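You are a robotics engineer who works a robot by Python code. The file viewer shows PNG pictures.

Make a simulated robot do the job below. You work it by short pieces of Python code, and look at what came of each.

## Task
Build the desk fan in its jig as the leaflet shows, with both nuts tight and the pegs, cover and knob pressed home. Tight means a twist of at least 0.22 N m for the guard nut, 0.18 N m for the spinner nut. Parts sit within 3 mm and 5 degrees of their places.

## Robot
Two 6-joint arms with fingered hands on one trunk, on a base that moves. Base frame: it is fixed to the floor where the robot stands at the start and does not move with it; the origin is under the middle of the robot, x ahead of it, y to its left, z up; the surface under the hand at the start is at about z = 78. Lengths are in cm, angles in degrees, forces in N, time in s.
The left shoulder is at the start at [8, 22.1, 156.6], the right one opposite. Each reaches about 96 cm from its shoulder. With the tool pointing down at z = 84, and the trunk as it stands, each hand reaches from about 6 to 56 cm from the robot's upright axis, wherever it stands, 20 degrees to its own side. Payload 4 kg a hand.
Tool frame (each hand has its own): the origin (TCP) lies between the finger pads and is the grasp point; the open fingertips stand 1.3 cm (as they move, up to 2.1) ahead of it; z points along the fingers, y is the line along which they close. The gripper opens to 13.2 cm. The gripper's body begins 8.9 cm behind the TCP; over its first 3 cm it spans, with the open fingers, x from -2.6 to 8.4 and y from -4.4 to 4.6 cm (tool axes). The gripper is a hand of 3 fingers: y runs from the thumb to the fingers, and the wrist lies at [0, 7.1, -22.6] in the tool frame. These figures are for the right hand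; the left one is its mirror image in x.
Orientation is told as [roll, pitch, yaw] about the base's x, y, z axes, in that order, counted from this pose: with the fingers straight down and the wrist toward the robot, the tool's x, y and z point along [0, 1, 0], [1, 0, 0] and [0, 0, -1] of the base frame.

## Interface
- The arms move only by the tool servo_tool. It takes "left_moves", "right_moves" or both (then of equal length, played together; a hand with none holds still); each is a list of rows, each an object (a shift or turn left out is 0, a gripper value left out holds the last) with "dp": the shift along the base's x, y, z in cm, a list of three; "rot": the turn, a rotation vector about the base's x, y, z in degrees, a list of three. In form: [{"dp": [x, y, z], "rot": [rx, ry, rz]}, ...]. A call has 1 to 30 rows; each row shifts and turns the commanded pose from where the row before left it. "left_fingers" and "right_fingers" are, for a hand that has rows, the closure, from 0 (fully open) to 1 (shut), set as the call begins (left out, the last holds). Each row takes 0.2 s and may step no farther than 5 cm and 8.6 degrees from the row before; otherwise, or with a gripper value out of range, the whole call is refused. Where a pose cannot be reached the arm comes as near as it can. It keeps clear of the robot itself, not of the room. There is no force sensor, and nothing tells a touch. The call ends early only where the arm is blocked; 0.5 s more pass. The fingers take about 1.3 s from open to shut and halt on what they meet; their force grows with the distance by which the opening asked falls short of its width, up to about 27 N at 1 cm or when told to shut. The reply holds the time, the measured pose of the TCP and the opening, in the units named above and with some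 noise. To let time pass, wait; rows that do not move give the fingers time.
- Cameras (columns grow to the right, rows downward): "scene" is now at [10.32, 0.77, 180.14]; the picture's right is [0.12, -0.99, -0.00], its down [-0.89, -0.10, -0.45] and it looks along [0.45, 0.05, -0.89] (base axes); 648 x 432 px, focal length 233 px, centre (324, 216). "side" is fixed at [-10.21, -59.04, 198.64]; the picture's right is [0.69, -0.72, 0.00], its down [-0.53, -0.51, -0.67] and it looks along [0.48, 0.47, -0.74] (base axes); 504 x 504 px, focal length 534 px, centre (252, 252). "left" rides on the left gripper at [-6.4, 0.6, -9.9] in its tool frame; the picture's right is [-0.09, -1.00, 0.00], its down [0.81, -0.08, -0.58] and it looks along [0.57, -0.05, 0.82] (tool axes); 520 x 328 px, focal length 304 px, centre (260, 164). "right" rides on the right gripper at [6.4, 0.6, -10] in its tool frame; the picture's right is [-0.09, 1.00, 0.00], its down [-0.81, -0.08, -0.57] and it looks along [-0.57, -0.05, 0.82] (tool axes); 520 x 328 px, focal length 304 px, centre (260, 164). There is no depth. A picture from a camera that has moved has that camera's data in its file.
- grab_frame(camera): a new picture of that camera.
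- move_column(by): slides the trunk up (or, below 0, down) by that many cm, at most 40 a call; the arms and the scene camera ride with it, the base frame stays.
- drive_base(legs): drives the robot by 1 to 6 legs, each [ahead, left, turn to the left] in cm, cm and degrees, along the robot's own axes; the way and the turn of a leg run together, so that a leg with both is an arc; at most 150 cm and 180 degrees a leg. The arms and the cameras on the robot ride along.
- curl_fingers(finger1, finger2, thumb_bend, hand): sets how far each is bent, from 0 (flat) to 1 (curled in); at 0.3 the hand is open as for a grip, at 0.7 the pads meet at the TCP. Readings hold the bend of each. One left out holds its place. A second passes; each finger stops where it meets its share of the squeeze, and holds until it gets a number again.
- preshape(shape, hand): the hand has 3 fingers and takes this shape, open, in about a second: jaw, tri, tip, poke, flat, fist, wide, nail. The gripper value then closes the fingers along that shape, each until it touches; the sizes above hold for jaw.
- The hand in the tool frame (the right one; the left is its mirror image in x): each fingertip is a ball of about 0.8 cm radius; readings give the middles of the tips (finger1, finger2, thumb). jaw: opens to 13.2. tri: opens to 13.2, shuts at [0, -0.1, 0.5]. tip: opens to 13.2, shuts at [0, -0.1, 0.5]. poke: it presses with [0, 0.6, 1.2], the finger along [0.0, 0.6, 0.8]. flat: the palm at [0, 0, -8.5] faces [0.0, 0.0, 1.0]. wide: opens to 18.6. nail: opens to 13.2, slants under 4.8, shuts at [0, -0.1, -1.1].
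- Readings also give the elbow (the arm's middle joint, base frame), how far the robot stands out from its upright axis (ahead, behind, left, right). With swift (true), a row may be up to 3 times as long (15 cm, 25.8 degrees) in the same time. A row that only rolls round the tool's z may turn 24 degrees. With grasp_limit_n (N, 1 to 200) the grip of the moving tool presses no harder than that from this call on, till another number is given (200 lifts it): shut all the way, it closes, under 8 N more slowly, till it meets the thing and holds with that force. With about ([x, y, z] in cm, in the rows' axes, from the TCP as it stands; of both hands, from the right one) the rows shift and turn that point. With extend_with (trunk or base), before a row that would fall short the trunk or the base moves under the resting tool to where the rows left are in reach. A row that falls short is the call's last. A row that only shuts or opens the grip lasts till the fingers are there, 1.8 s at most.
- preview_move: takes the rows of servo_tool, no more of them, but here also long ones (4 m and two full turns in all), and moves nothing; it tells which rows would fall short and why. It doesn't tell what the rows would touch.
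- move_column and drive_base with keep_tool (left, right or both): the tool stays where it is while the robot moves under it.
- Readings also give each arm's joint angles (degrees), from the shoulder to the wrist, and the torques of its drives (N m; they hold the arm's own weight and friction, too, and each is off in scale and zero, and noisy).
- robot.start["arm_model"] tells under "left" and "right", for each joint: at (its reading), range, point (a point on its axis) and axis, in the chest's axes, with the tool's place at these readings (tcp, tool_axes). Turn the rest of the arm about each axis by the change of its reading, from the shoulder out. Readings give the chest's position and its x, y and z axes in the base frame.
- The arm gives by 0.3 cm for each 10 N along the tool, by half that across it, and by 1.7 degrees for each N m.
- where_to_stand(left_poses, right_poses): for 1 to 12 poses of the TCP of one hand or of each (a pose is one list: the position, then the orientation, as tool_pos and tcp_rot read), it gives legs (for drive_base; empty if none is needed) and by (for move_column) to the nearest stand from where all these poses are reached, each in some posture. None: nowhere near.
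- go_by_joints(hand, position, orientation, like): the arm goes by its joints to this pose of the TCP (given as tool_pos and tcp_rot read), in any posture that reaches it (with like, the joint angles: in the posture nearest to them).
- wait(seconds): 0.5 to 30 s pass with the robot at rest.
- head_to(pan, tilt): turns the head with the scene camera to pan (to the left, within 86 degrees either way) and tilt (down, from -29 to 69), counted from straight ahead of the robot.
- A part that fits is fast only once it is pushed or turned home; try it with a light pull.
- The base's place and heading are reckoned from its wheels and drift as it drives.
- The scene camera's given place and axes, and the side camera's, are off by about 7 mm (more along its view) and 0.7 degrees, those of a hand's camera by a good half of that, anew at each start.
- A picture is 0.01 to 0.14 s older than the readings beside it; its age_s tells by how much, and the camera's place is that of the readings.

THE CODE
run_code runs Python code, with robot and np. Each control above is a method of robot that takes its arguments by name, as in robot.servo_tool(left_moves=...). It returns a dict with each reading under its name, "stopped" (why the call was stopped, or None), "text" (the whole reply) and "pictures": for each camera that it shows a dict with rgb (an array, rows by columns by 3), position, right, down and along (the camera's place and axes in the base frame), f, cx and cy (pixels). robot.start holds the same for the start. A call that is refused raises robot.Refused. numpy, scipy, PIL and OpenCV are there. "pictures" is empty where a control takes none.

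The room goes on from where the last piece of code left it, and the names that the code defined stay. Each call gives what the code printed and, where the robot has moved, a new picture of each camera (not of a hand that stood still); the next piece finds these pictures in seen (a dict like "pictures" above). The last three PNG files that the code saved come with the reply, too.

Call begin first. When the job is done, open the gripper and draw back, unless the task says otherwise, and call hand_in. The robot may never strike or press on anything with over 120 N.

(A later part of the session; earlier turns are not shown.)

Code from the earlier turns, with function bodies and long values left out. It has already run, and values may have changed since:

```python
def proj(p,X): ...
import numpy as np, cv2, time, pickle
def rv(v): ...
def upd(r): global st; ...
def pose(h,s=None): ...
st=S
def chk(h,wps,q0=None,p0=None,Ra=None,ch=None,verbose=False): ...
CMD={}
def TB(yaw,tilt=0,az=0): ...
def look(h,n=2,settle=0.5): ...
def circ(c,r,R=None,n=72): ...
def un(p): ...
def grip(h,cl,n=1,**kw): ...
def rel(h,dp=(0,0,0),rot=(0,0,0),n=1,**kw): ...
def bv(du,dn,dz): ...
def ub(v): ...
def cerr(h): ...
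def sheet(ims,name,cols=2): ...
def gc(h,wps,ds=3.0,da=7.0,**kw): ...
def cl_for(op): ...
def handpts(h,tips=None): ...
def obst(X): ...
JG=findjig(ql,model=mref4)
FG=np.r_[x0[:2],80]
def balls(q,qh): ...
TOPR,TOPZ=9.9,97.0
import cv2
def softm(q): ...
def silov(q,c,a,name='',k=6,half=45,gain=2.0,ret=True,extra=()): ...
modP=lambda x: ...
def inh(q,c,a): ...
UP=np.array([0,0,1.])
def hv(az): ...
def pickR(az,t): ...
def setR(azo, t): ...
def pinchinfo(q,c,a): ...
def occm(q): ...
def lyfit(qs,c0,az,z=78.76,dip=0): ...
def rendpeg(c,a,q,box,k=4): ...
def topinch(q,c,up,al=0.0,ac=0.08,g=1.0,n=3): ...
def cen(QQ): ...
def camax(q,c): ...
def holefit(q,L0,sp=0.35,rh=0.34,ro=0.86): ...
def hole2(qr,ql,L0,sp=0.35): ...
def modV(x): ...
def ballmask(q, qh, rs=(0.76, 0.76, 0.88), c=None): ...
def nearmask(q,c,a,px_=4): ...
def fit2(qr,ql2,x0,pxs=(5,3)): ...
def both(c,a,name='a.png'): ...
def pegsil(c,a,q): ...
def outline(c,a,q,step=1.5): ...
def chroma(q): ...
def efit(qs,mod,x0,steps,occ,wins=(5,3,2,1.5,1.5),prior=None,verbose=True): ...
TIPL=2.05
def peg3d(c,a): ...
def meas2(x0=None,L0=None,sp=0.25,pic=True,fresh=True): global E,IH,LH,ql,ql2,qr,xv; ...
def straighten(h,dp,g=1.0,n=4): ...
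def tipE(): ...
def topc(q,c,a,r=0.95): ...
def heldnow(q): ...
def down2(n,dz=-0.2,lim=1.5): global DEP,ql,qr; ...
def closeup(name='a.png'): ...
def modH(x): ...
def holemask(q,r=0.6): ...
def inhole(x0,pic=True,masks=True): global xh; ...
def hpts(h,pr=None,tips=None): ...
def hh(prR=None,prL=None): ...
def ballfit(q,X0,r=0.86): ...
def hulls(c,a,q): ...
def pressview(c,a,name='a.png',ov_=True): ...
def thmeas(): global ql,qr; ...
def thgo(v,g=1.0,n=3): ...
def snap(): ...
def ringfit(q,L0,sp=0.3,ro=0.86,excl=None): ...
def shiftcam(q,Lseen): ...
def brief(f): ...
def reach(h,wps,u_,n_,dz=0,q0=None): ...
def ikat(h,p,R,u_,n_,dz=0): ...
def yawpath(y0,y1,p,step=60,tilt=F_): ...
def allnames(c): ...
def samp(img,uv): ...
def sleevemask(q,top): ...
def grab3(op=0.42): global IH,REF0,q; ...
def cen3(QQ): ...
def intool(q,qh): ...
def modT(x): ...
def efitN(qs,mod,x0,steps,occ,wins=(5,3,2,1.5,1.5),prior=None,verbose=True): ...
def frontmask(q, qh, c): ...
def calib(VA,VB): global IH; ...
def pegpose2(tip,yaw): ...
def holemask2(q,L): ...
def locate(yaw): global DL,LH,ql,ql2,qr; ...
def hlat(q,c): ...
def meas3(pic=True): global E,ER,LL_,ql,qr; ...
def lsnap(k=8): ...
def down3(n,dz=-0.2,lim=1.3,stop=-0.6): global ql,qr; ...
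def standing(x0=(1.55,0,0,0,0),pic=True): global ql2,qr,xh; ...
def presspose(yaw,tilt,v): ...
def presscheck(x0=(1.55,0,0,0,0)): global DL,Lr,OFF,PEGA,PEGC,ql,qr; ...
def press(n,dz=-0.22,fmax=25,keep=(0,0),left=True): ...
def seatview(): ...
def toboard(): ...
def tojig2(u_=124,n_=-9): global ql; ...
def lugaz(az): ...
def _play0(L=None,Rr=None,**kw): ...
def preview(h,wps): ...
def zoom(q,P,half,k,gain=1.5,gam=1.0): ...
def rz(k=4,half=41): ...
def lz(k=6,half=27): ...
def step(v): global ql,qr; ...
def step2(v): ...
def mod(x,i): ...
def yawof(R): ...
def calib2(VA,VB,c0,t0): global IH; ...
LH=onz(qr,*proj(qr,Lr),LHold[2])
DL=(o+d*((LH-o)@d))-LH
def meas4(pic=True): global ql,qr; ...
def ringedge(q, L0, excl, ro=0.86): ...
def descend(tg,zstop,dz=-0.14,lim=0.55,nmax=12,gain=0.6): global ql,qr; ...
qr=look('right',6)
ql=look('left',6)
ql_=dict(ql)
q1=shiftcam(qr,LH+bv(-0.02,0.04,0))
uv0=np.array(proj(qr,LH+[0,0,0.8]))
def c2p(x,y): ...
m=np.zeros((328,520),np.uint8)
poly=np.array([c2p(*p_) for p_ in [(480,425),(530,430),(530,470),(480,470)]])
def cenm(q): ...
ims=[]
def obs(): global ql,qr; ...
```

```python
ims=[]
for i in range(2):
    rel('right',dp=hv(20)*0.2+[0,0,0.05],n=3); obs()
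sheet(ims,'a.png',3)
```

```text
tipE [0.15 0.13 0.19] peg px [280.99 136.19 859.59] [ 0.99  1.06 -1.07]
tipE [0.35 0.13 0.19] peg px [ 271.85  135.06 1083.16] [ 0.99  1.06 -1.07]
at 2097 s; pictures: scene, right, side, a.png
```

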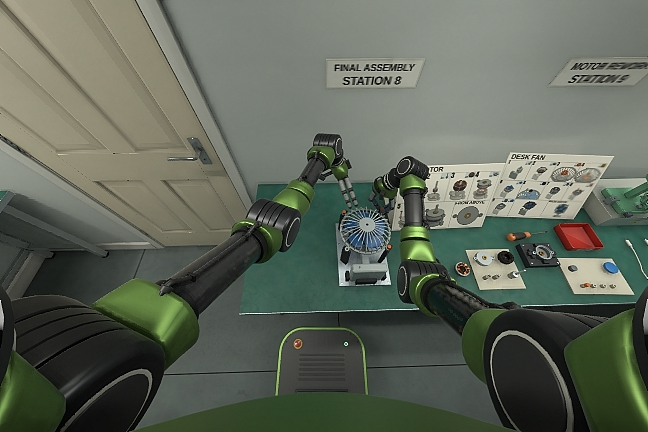

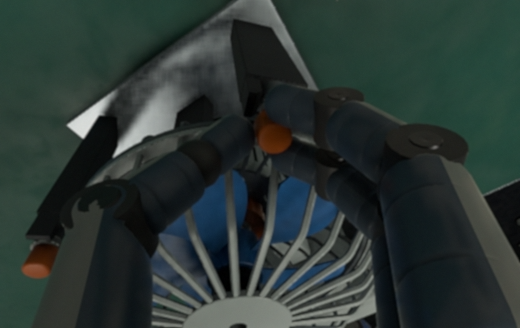

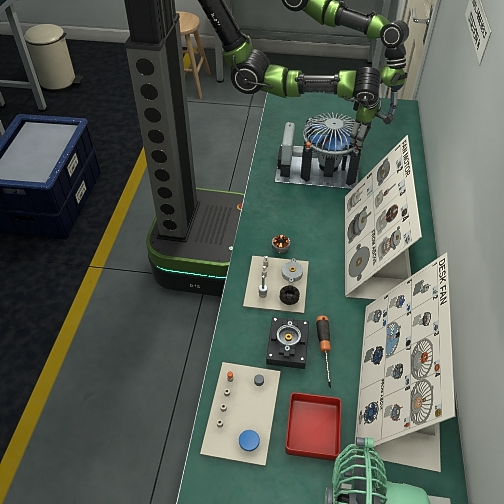

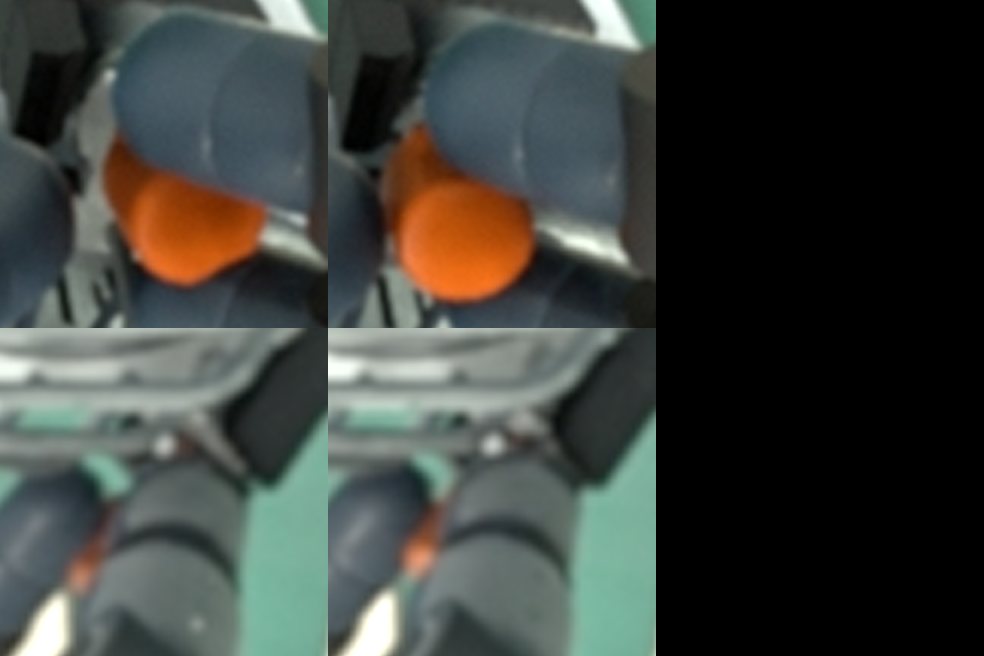

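```python
qr=look('right',6); ql=look('left',6)
ql_=dict(ql); ql_['position']=np.asarray(ql['position'])-DL
q1=shiftcam(qr,LH+bv(-0.02,0.04,0))
print('tips rel hole',[ub(q1['tp']+q1['tR']@t-LH) for t in q1['tips']])
ims=[]
o1=frontmask(q1,q1,LH+[0,0,1.8]).copy(); o1[:,:258]=True
for x0 in (1.5,2.1):
    x=efitN([q1,ql_],lambda x,i:modH(x),(x0,0,0,0,0),[0.1,0.06,0.06,0.05,0.05],[o1&holemask(q1,0.3),frontmask(ql_,q1,LH+[0,0,1.5])&holemask2(ql_,LH)],wins=(8,6,4,2.5,2,1.5),prior=[0,0,0,10,10])
    c2,a2=modH(x); print(np.round(x,2),'axis',ub(a2),'lean %.1f'%np.degrees(np.arccos(-a2[2])),'tip-hole',ub(c2+TIPL*a2-LH),'top',ub(c2-0.7*a2-LH))
    ims+=[silov(q1,c2,a2,half=41,k=8,gain=2.6,extra=[circ(LH,0.86),circ(LH,0.34)]+balls(q1,q1)),silov(ql_,c2,a2,half=27,k=12,gain=1.5,extra=[circ(LH,0.86),circ(LH,0.34)]+balls(ql_,q1))]
sheet(ims,'a.png',2)
```

```text
tips rel hole [array([-0.52,  1.18,  2.11]), array([ 0.43, -0.97,  2.29]), array([1.88, 0.92, 2.04])]
efit n [33, 1] mad 0.20 px
[ 2.32 -0.19 -0.05  0.    0.  ] axis [-0.18 -0.07 -0.98] lean 11.0 tip-hole [0.05 0.02 0.07] top [0.54 0.21 2.77]
efit n [35, 1] mad 0.17 px
[ 2.33 -0.19 -0.05  0.    0.  ] axis [-0.18 -0.07 -0.98] lean 11.0 tip-hole [0.05 0.02 0.08] top [0.54 0.22 2.78]
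at 2098 s; pictures: scene, side, a.png
```

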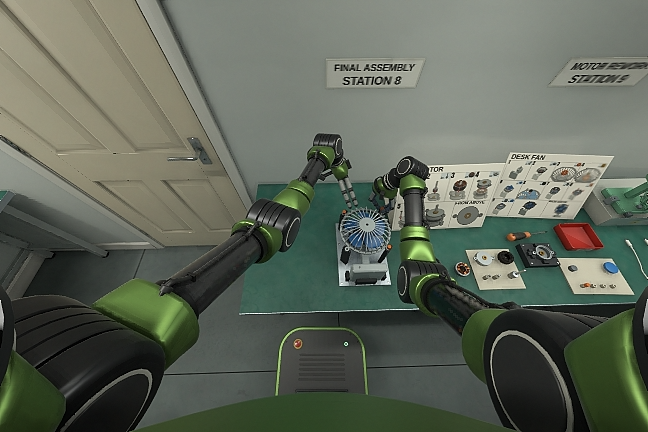

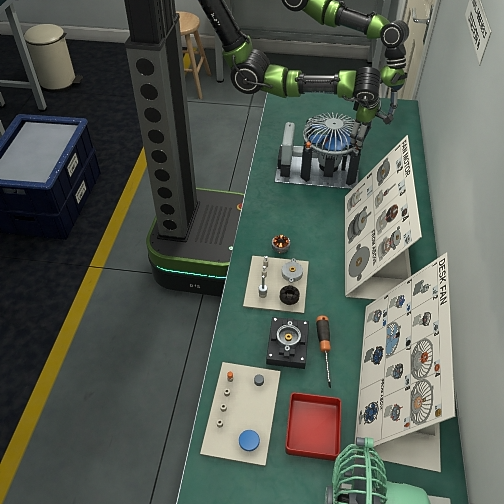

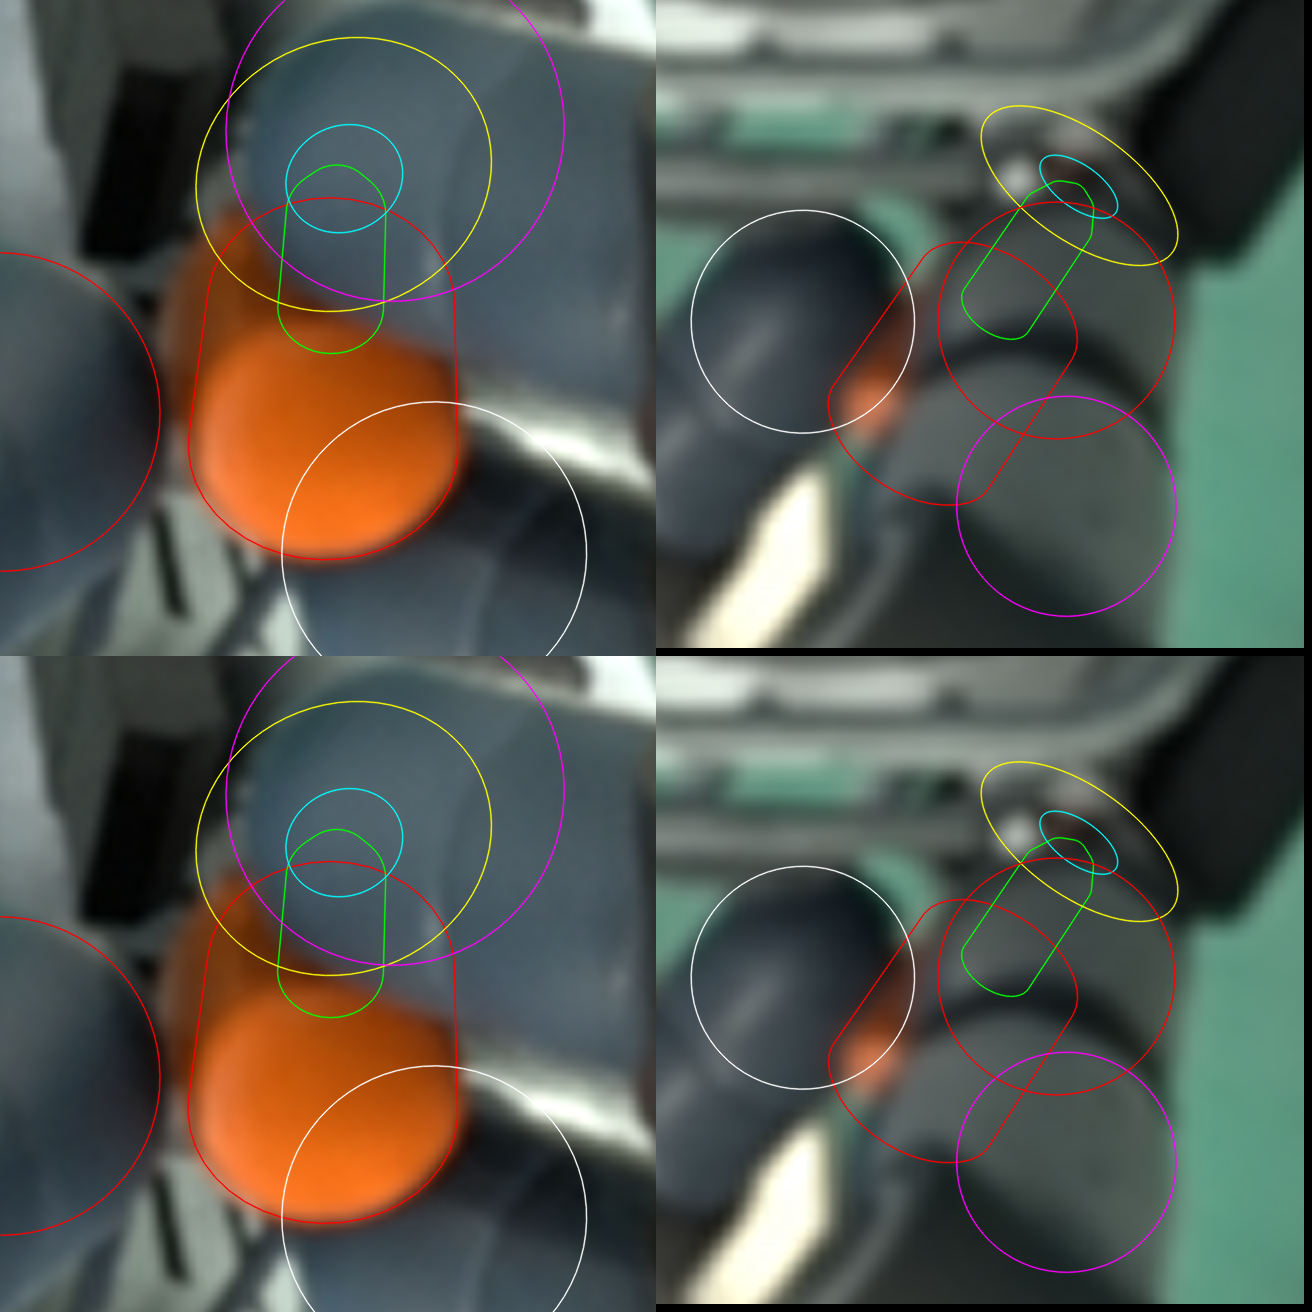

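```python
qs=[intool(qr,qr),intool(ql_,qr)]
o1=frontmask(qr,qr,LH+[0,0,1.8]).copy(); o1[:,:262]=True
c0=np.array([-0.17,0.36,0.5])
x=efitN(qs,lambda x,i:modT(x),np.r_[c0,0.03,-0.1],[0.1,0.1,0.1,0.05,0.05],[o1,frontmask(ql_,qr,LH+[0,0,1.5])&holemask2(ql_,LH)],wins=(5,4,3,2,1.5,1.5),prior=[0,0,3,0.3,0])
print(np.round(x,3)); IHn=modT(x); print('axis world',ub(qr['tR']@IHn[1]),'tip',ub(qr['tp']+qr['tR']@(IHn[0]+TIPL*IHn[1])-LH))
sheet([silov(q_,*IHn,half=h_,k=k_,gain=g_) for i,(q_,h_,k_,g_) in enumerate(zip(qs,(41,27),(8,12),(2.6,1.5)))],'a.png',2)
```

```text
efit n [59, 1] mad 0.21 px
[-0.07  0.48  0.49 -0.03 -0.13]
axis world [ 0.04 -0.05 -1.  ] tip [0.55 0.19 0.11]
at 2098 s; pictures: a.png
```

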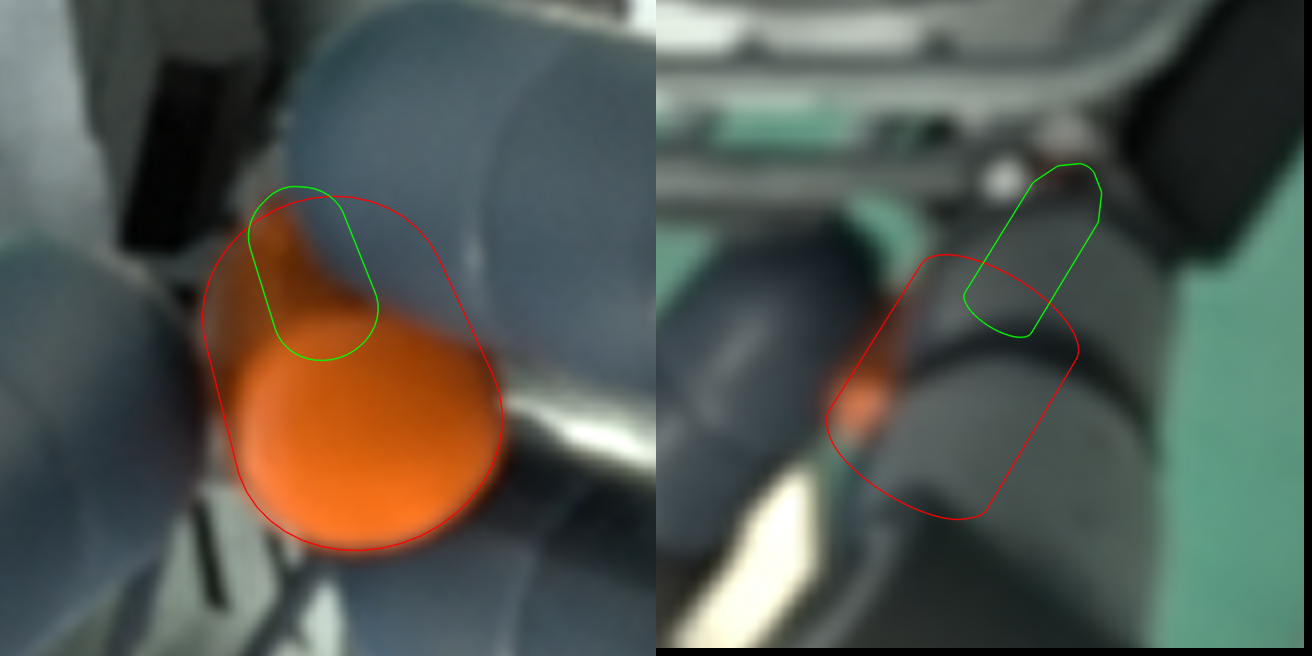

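```python
ims=[]; obs()
rel('right',dp=bv(-0.03,-0.05,0.27),n=3); obs()
sheet(ims,'a.png',3); print(st['right_opening'])
```

```text
tipE [0.35 0.13 0.19] peg px [ 271.8   135.06 1081.67] [ 0.99  1.06 -1.07]
tipE [0.32 0.13 0.52] peg px [270.31 133.36 963.66] [ 0.99  1.06 -1.07]
0.52
at 2101 s; pictures: scene, right, side, a.png
```

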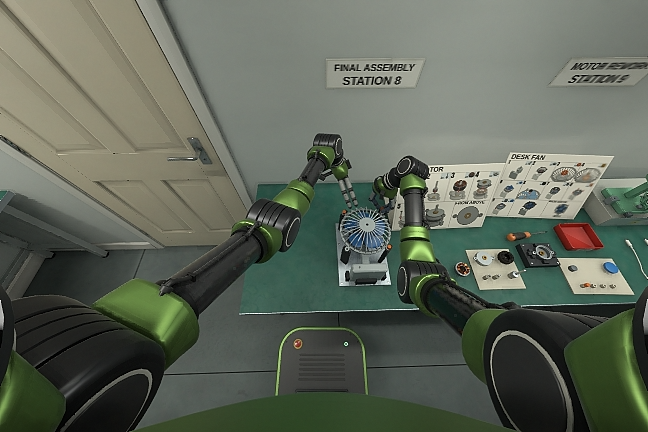

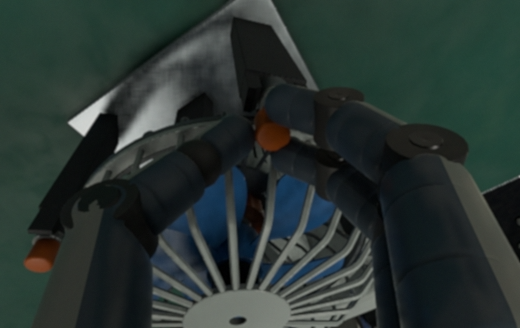

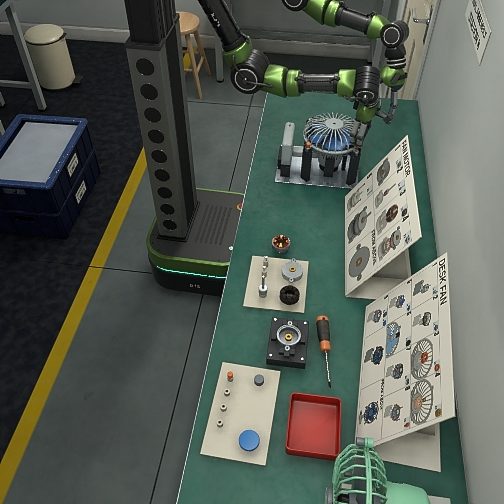

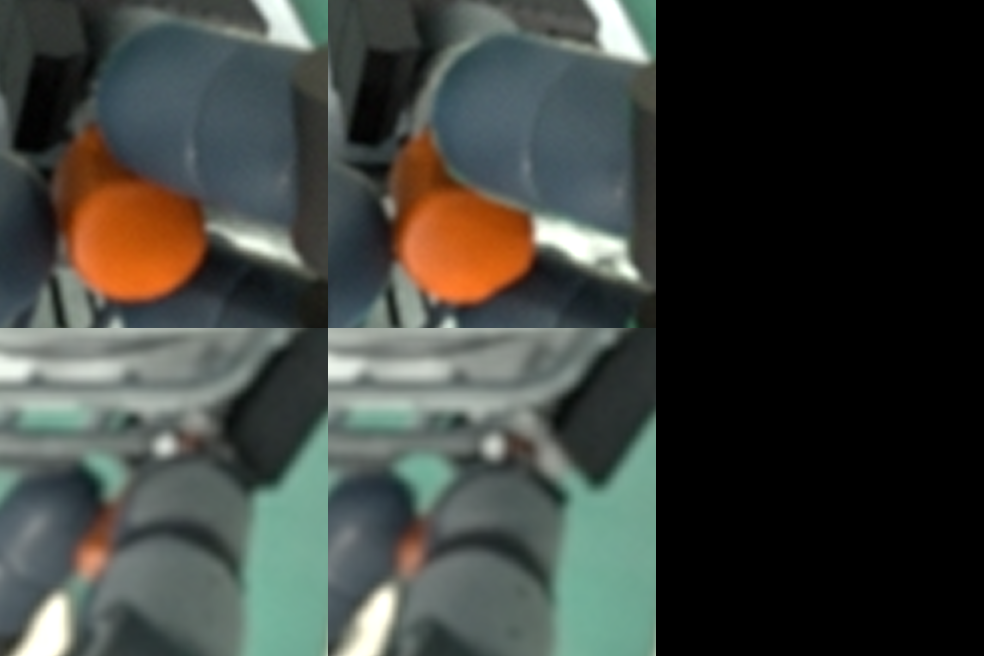

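```python
pL,RL=CMD['left']; camL=np.asarray(ql['position']); RLold,pLold=RL.copy(),pL.copy()
def leftpose(dz,pitch,back=0):
    Rr_=rv(np.cross(hv(195),UP)*pitch)
    cam=camL+[0,0,dz]+hv(15)*back
    return (cam+Rr_@(pL-camL),Rr_@RL)
Hl=handpts('left',st['left_fingertips'])
for dz,pt in ((0,0),(-4,10),(-6,18),(-7.5,24)):
    P=leftpose(dz,pt); X=P[0]+Hl[:,:3]@P[1].T
    print(dz,pt,un(P[0]),'clear %.1f'%(obst(X)-Hl[:,3]).min(),'hh',hh(None,P),'maxn %.1f'%max(un(x_)[1] for x_ in X),'minz %.1f'%X[:,2].min(),chk('left',[P])[:3])
print([un(pL+RL@t) for t in np.array(st['left_fingertips'])])
```

```text
0 0 [114.57  53.88  99.54] clear 4.3 hh 5.9 maxn 61.1 minz 95.6 (np.float64(0.0), np.float64(23.2), array([ -22.,   47.,    0.,   38.,   14.,  -66., -149.]))
-4 10 [113.76  53.66  97.47] clear 2.3 hh 6.5 maxn 61.1 minz 93.4 (np.float64(0.0), np.float64(13.3), array([ -19.,   52.,    0.,   21.,   28.,  -55., -159.]))
-6 18 [113.35  53.55  97.1 ] clear 1.9 hh 6.8 maxn 61.1 minz 93.0 (np.float64(0.51), np.float64(4.0), array([ -17.,   55.,    0.,   12.,   40.,  -51., -168.]))
-7.5 24 [113.18  53.51  96.85] clear 1.6 hh 7.1 maxn 61.2 minz 92.8 (np.float64(1.1), np.float64(0.0), array([ -16.,   53.,    0.,   13.,   48.,  -51., -172.]))
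[array([115.7 ,  46.91, 102.26]), array([113.48,  47.36, 103.24]), array([114.16,  60.31,  95.64])]
at 2101 s; pictures: none, as the robot has not moved
```

```python
res_=[]
for dz in (-5,-6,-7):
  for pt in (0,6,12):
    for da_ in (0,-8):
      Rz_=rv(UP*(-da_)*1.0)   # swing about the lug
      P=leftpose(dz,pt); 
      Rz_=rv(UP*da_*(1 if ub(rv(UP*5)@hv(15))[1]>ub(hv(15))[1] else -1))
      P=(LH+Rz_@(P[0]-LH),Rz_@P[1]); X=P[0]+Hl[:,:3]@P[1].T
      c_=chk('left',[P]); print(dz,pt,da_,un(P[0]),'clear %.1f'%(obst(X)-Hl[:,3]).min(),'hh',hh(None,P),'minz %.1f'%X[:,2].min(),c_[0],c_[1])
```

```text
-5 0 0 [114.57  53.88  94.54] clear -0.7 hh 6.7 minz 90.6 0.29 10.1
-5 0 -8 [114.9   52.01  94.54] clear -0.7 hh 7.4 minz 90.6 0.0 27.2
-5 6 0 [114.05  53.74  95.68] clear 0.5 hh 6.8 minz 91.7 0.19 10.1
-5 6 -8 [114.36  51.94  95.68] clear 0.5 hh 7.3 minz 91.7 0.0 26.0
-5 12 0 [113.64  53.63  96.87] clear 1.7 hh 6.8 minz 92.8 0.17 8.7
-5 12 -8 [113.93  51.89  96.87] clear 1.7 hh 7.0 minz 92.8 0.0 24.2
-6 0 0 [114.57  53.88  93.54] clear -1.0 hh 6.7 minz 89.6 0.6 10.1
-6 0 -8 [114.9   52.01  93.54] clear -1.0 hh 7.3 minz 89.6 0.0 25.6
-6 6 0 [114.05  53.74  94.68] clear -0.5 hh 6.7 minz 90.7 0.49 10.1
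-6 6 -8 [114.36  51.94  94.68] clear -0.5 hh 7.4 minz 90.7 0.0 25.7
-6 12 0 [113.64  53.63  95.87] clear 0.7 hh 6.8 minz 91.8 0.47 8.4
-6 12 -8 [113.93  51.89  95.87] clear 0.7 hh 7.4 minz 91.8 0.0 24.0
-7 0 0 [114.57  53.88  92.54] clear -1.1 hh 6.6 minz 88.6 0.91 10.1
-7 0 -8 [114.9   52.01  92.54] clear -1.1 hh 7.2 minz 88.6 0.0 25.4
-7 6 0 [114.05  53.74  93.68] clear -1.0 hh 6.7 minz 89.7 0.81 10.1
-7 6 -8 [114.36  51.94  93.68] clear -1.0 hh 7.4 minz 89.7 0.0 24.5
-7 12 0 [113.64  53.63  94.87] clear -0.3 hh 6.8 minz 90.8 0.78 8.1
-7 12 -8 [113.93  51.89  94.87] clear -0.3 hh 7.5 minz 90.8 0.0 23.7
at 2101 s; pictures: none, as the robot has not moved
```

```python
print('JG',un(JG[:3]),JG[3],'FG',FG,TOPR,TOPZ)
def leftpose2(dz,pt,da_):
    P=leftpose(dz,pt); Rz_=rv(UP*da_*(1 if ub(rv(UP*5)@hv(15))[1]>ub(hv(15))[1] else -1))
    return (LH+Rz_@(P[0]-LH),Rz_@P[1])
for dz,pt,da_ in ((-6,18,-5),(-7,22,-5),(-7,26,-6),(-8,30,-7)):
    P=leftpose2(dz,pt,da_); X=P[0]+Hl[:,:3]@P[1].T; d=obst(X)-Hl[:,3]
    c_=chk('left',[P]); print(dz,pt,da_,un(P[0]),'clear %.1f'%d.min(),un(X[d.argmin()]),'hh',hh(None,P),c_[0],c_[1])
```

```text
JG [109.01  42.68  88.75] 127.31943208169062 FG [134.28  50.43  80.  ] 9.9 97.0
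-6 18 -5 [113.56  52.5   97.1 ] clear 1.9 [114.94  45.61  99.91] hh 7.0 0.0 16.4
-7 22 -5 [113.43  52.48  96.93] clear 1.7 [115.01  45.62  99.72] hh 7.1 0.0 11.3
-7 26 -6 [113.4   52.25  97.77] clear 2.5 [115.04  45.4  100.53] hh 6.8 0.0 11.0
-8 30 -7 [113.41  52.04  97.61] clear 2.3 [115.13  45.19 100.33] hh 6.7 0.0 7.5
at 2101 s; pictures: none, as the robot has not moved
```

```python
gc('left',[leftpose2(0,26,-6),leftpose2(-7,26,-6)],ds=1.0,da=4)
ql=look('left',8); qr=look('right',3)
print(un(ql['position']),cenm(qr))
sheet([zoom(ql,LH+DL+[0,0,0.9],33,10,1.5,0.8),zoom(qr,LH+[0,0,1.2],55,6,2.6)],'a.png',2)
```

```text
[125.1   54.25  98.57] [270.35 133.56 963.64]
at 2105 s; pictures: scene, left, side, a.png
```

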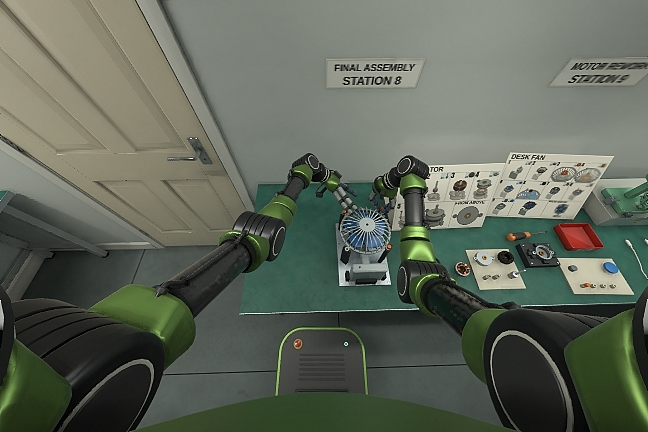

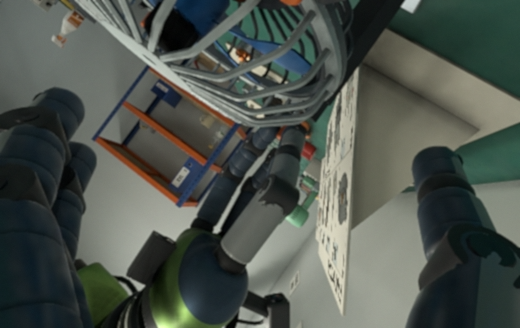

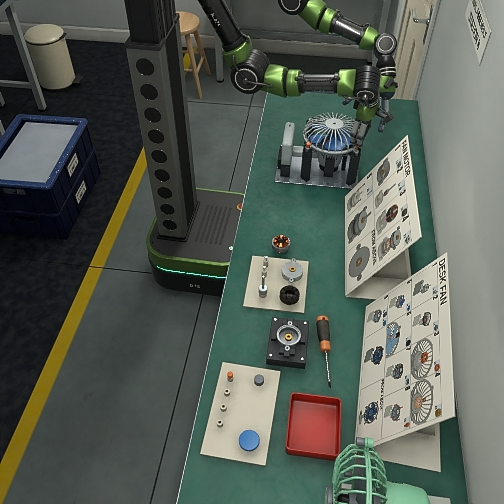

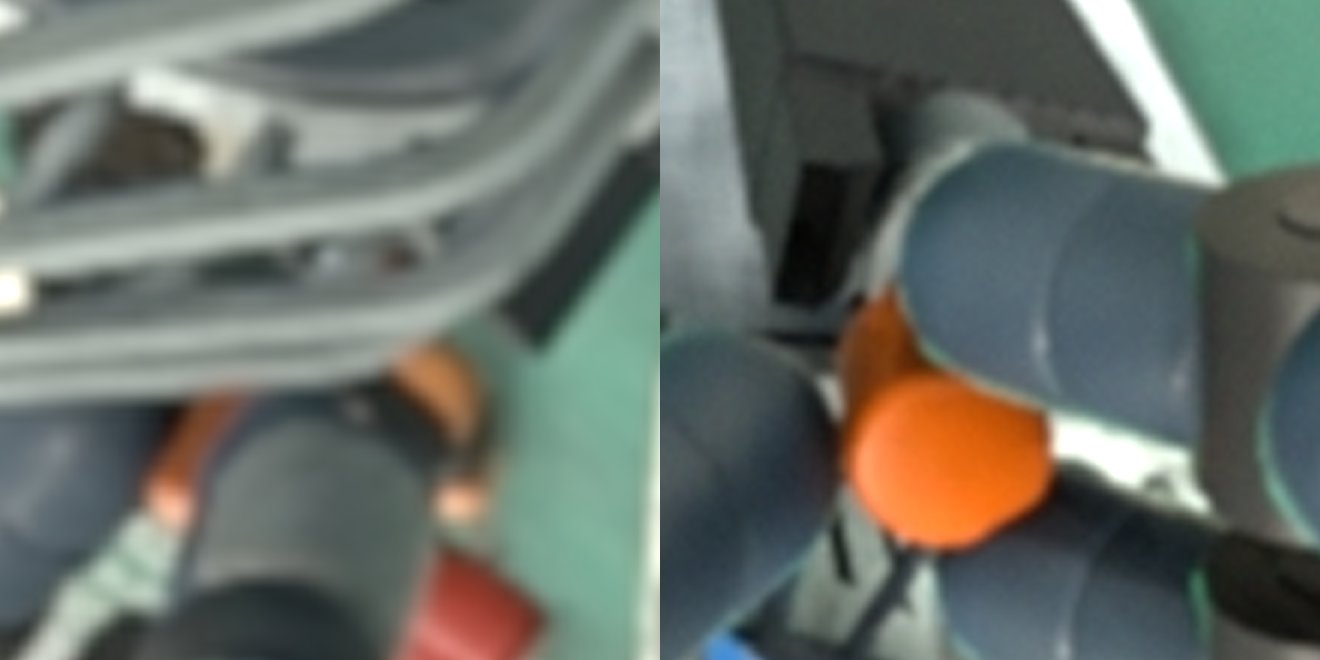

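```python
gc('left',[leftpose2(0,26,-6),(pLold,RLold)],ds=1.0,da=4)
p,R=pose('right')
TIP=LH+bv(0.52,0.19,0)
cage=np.array([-0.13,0.38,0.45])
print('cage now',ub(qr['tp']+qr['tR']@cage-LH))
pc,Rc=CMD['right']; Rn=TB(-115)
now=qr['tp']+qr['tR']@cage
tgt=TIP+[0,0,2.25]
pn=(pc+Rc@cage)+(tgt-now)-Rn@cage
gc('right',[(pn,Rn)],ds=0.2,da=1.0)
ims=[]; obs(); print('cage now',ub(qr['tp']+qr['tR']@cage-LH))
sheet([zoom(ql,LH+DL+[0,0,0.9],33,10,1.5,0.8),zoom(qr,LH+[0,0,1.2],55,6,2.6)],'a.png',2)
```

```text
cage now [0.6  0.24 2.54]
tipE [0.39 0.31 0.36] peg px [271.09 134.18 970.15] [ 0.99  1.06 -1.07]
cage now [0.44 0.32 2.38]
at 2111 s; pictures: scene, right, left, side, a.png
```

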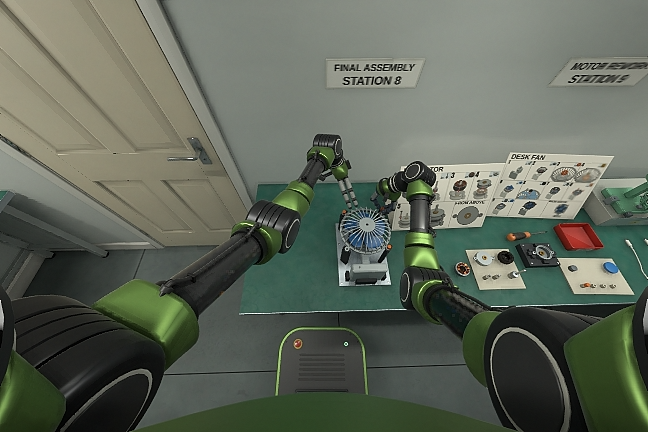

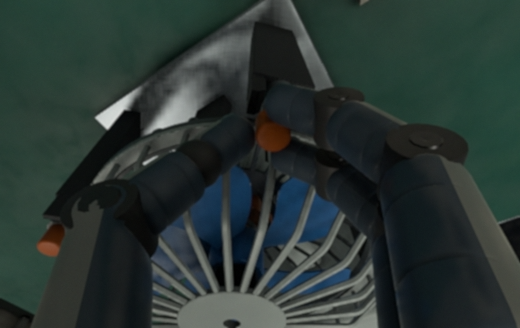

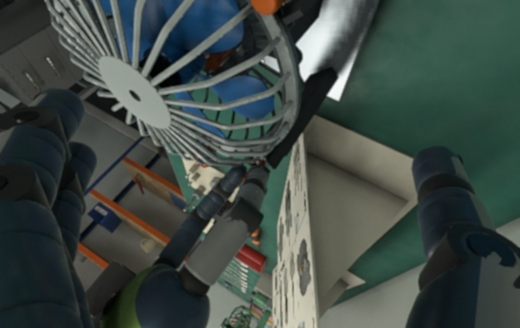

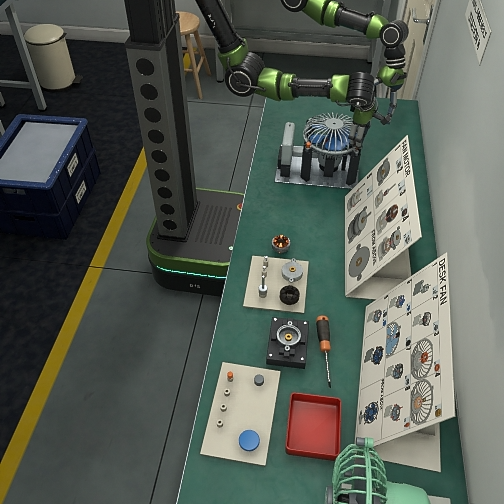

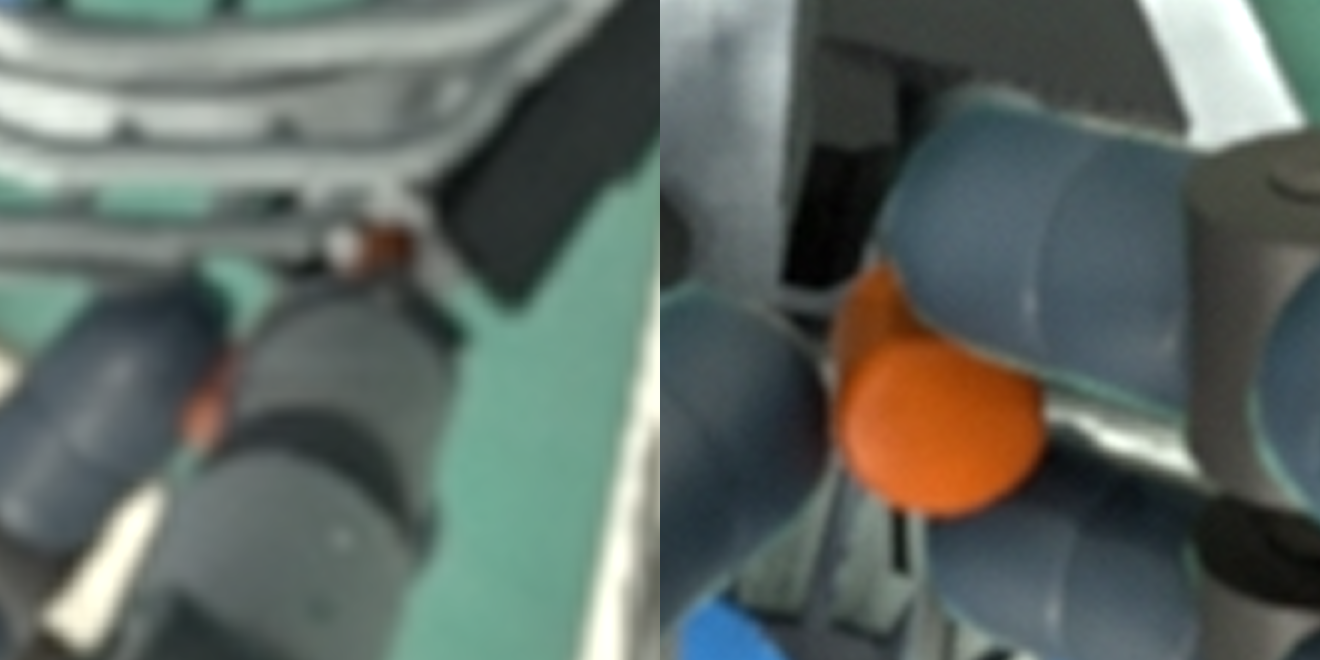

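```python
rel('right',dp=bv(0.05,-0.08,-0.17),n=3)
ims=[]; obs()
grip('right',cl_for(0.08),8,grasp_limit_n=2)
upd(robot.wait(seconds=1.5)); print(st['right_fingertips'],st['right_opening']); obs()
rel('right',dp=[0,0,0.5],n=4); obs()
sheet(ims,'a.png',3)
```

```text
tipE [0.46 0.12 0.02] peg px [ 271.4   136.72 1138.34] [ 0.99  1.09 -1.07]
grip 0.994 open 0.03 [[1.23, 0.62, 0.51], [-1.2, 0.8, 0.52], [-0.04, -0.69, 0.29]] [0.71, 0.7, 0.71]
[[1.23, 0.62, 0.51], [-1.23, 0.78, 0.51], [-0.04, -0.69, 0.29]] 0.03
tipE [ 0.43  0.17 -0.01] peg px [284.95 141.03 558.05] [ 0.62  0.78 -0.69]
tipE [0.36 0.25 0.62] peg px [291.31 138.85 120.79] [ 0.62  0.78 -0.58]
at 2120 s; pictures: scene, right, side, a.png
```

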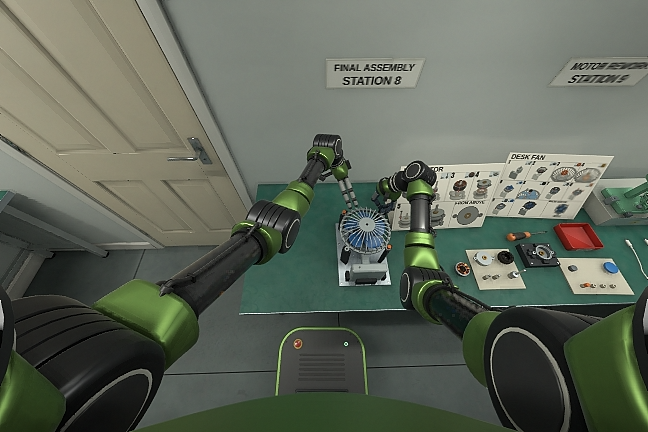

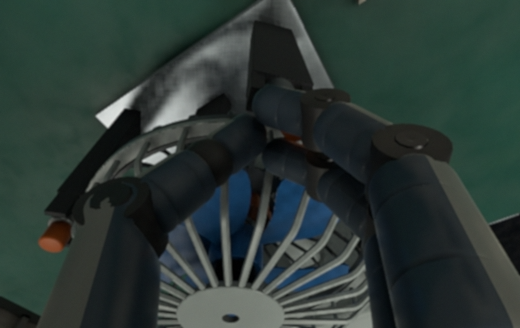

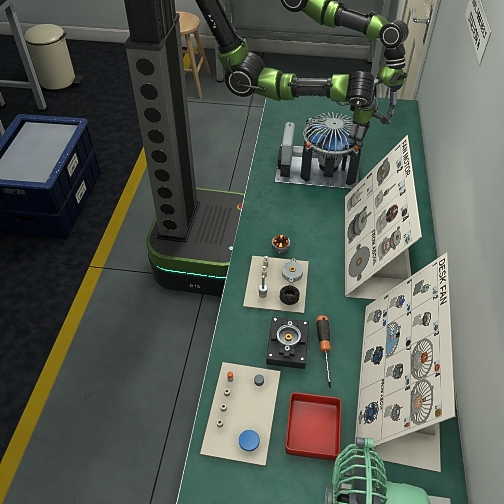

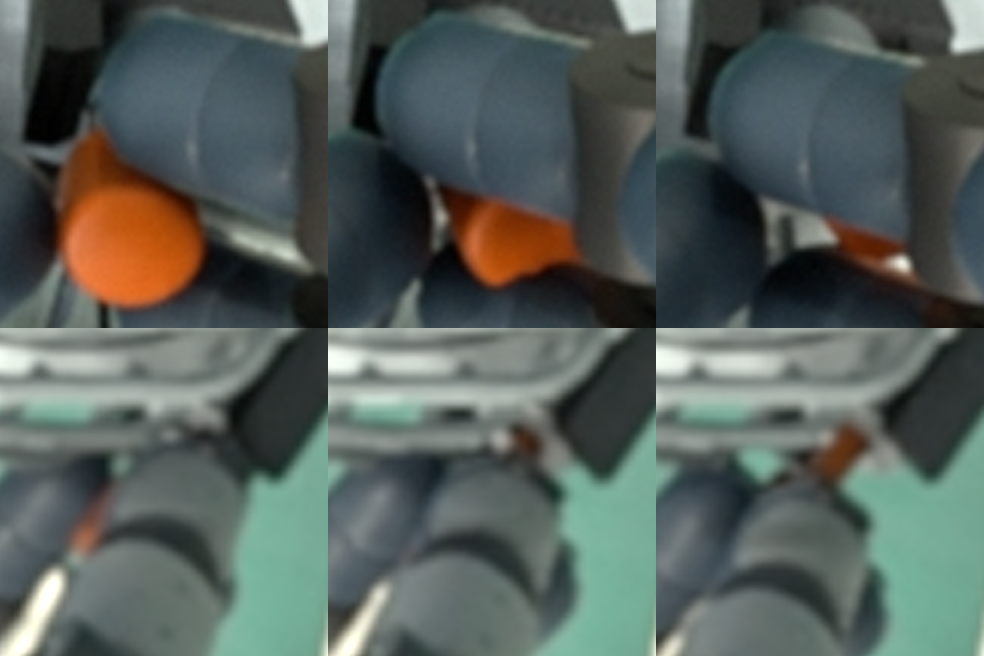

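```python
qr=look('right',8); ql=look('left',8)
print('tips rel hole',[ub(qr['tp']+qr['tR']@t-LH) for t in qr['tips']],cenm(qr))
sheet([zoom(ql,LH+DL+[0,0,0.6],27,12,1.5,0.8),zoom(qr,LH+bv(-0.4,-0.2,1.2),54,6,3,0.8)],'a.png',2)
```

```text
tips rel hole [array([-0.39,  1.39,  2.57]), array([ 0.51, -0.9 ,  2.58]), array([1.24, 0.76, 2.73])] [291.32 138.9  123.16]
at 2121 s; pictures: scene, side, a.png
```

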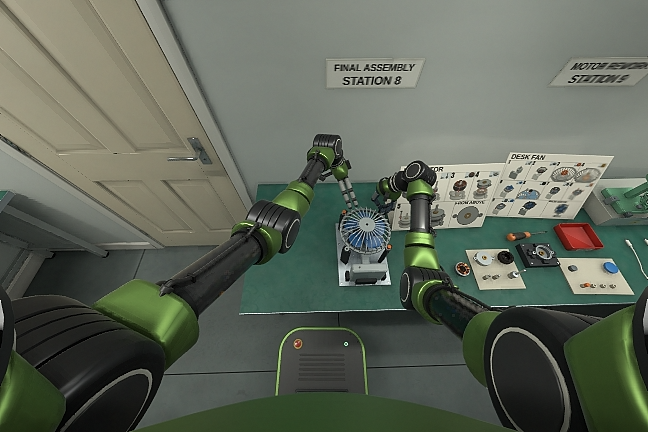

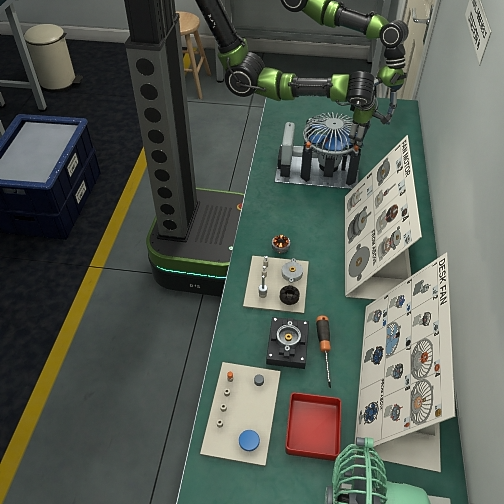

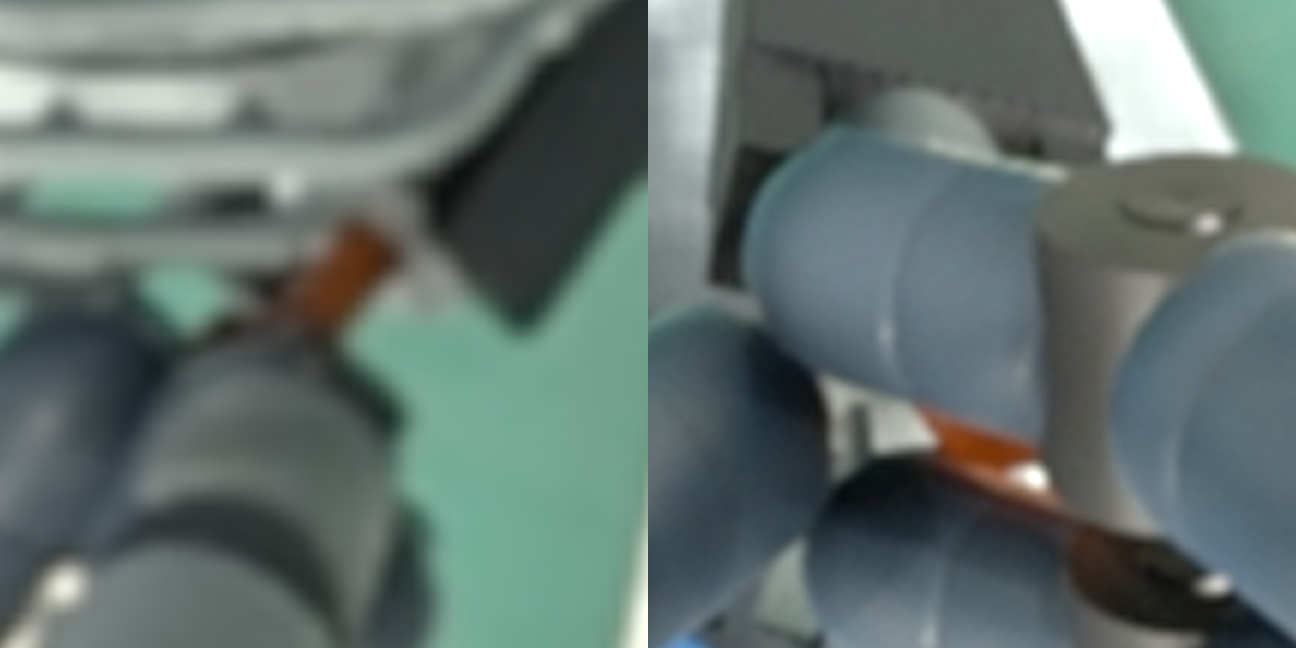

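```python
ims=[]
for i in range(3):
    rel('right',dp=hv(25)*0.1+[0,0,0.35],n=3); obs()
sheet(ims,'a.png',3)
```

```text
tipE [0.48 0.23 0.97] peg px [292.81 141.56  24.02] [ 0.62  0.78 -0.58]
tipE [0.74 0.26 1.27] peg px [297.07 146.16  17.02] [ 0.51  0.53 -0.49]
tipE [0.74 0.31 1.62] peg px [297.31 146.86   9.89] [ 0.37  0.49 -0.52]
at 2127 s; pictures: scene, right, side, a.png
```

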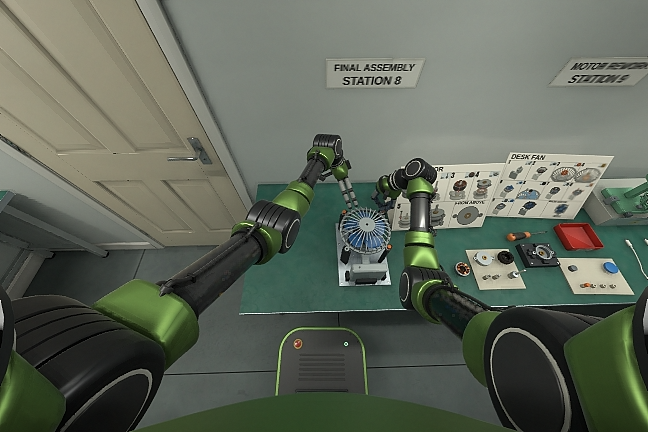

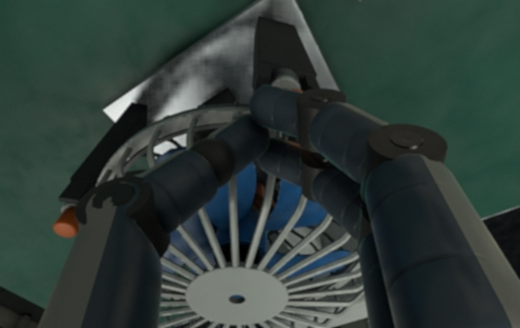

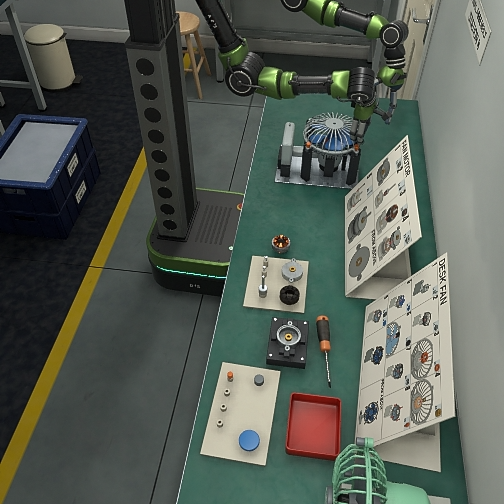

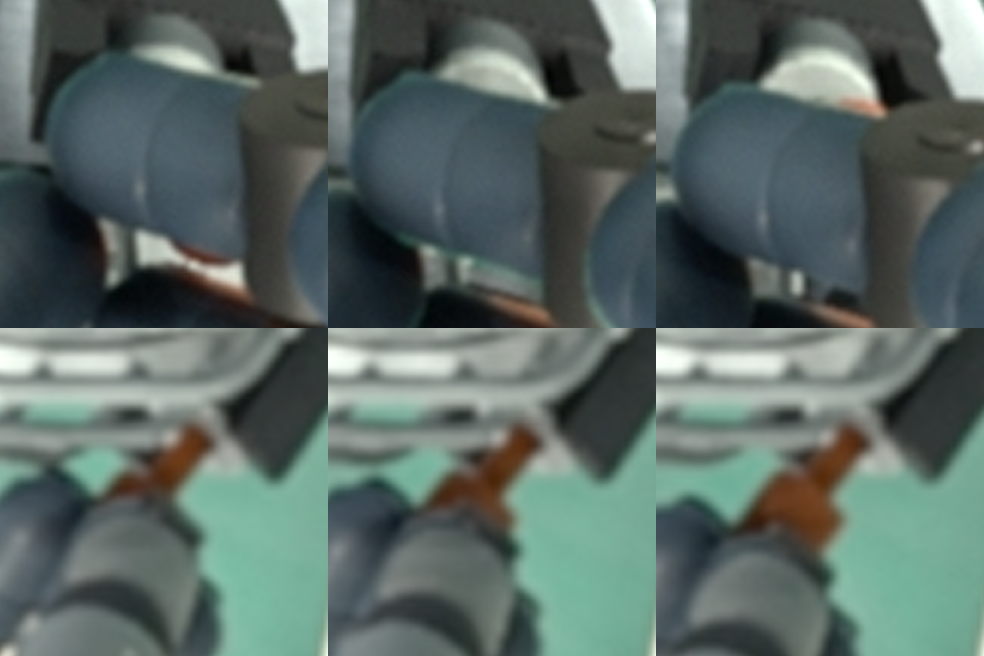

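```python
rel('right',dp=[0,0,1.5],n=3)
grip('right',cl_for(5.0),6,grasp_limit_n=200)
qr=look('right',5); ql=look('left',5)
Lr,s=ringfit(qr,LH,sp=0.3); print(ub(Lr-LH),s)
sheet([zoom(ql,LH+DL+[0,0,1.0],27,12,1.5,0.8),zoom(qr,LH+bv(-0.4,-0.2,1.2),46,7,2.2,0.9)],'a.png',2)
```

```text
grip 0.621 open 4.89 [[1.23, 3.27, 0.63], [-1.17, 3.26, 0.62], [0.06, -3.42, 0.53]] [0.55, 0.55, 0.55]
[ 0.01  0.04 -0.01] 0.10790087385502659
at 2132 s; pictures: scene, right, side, a.png
```

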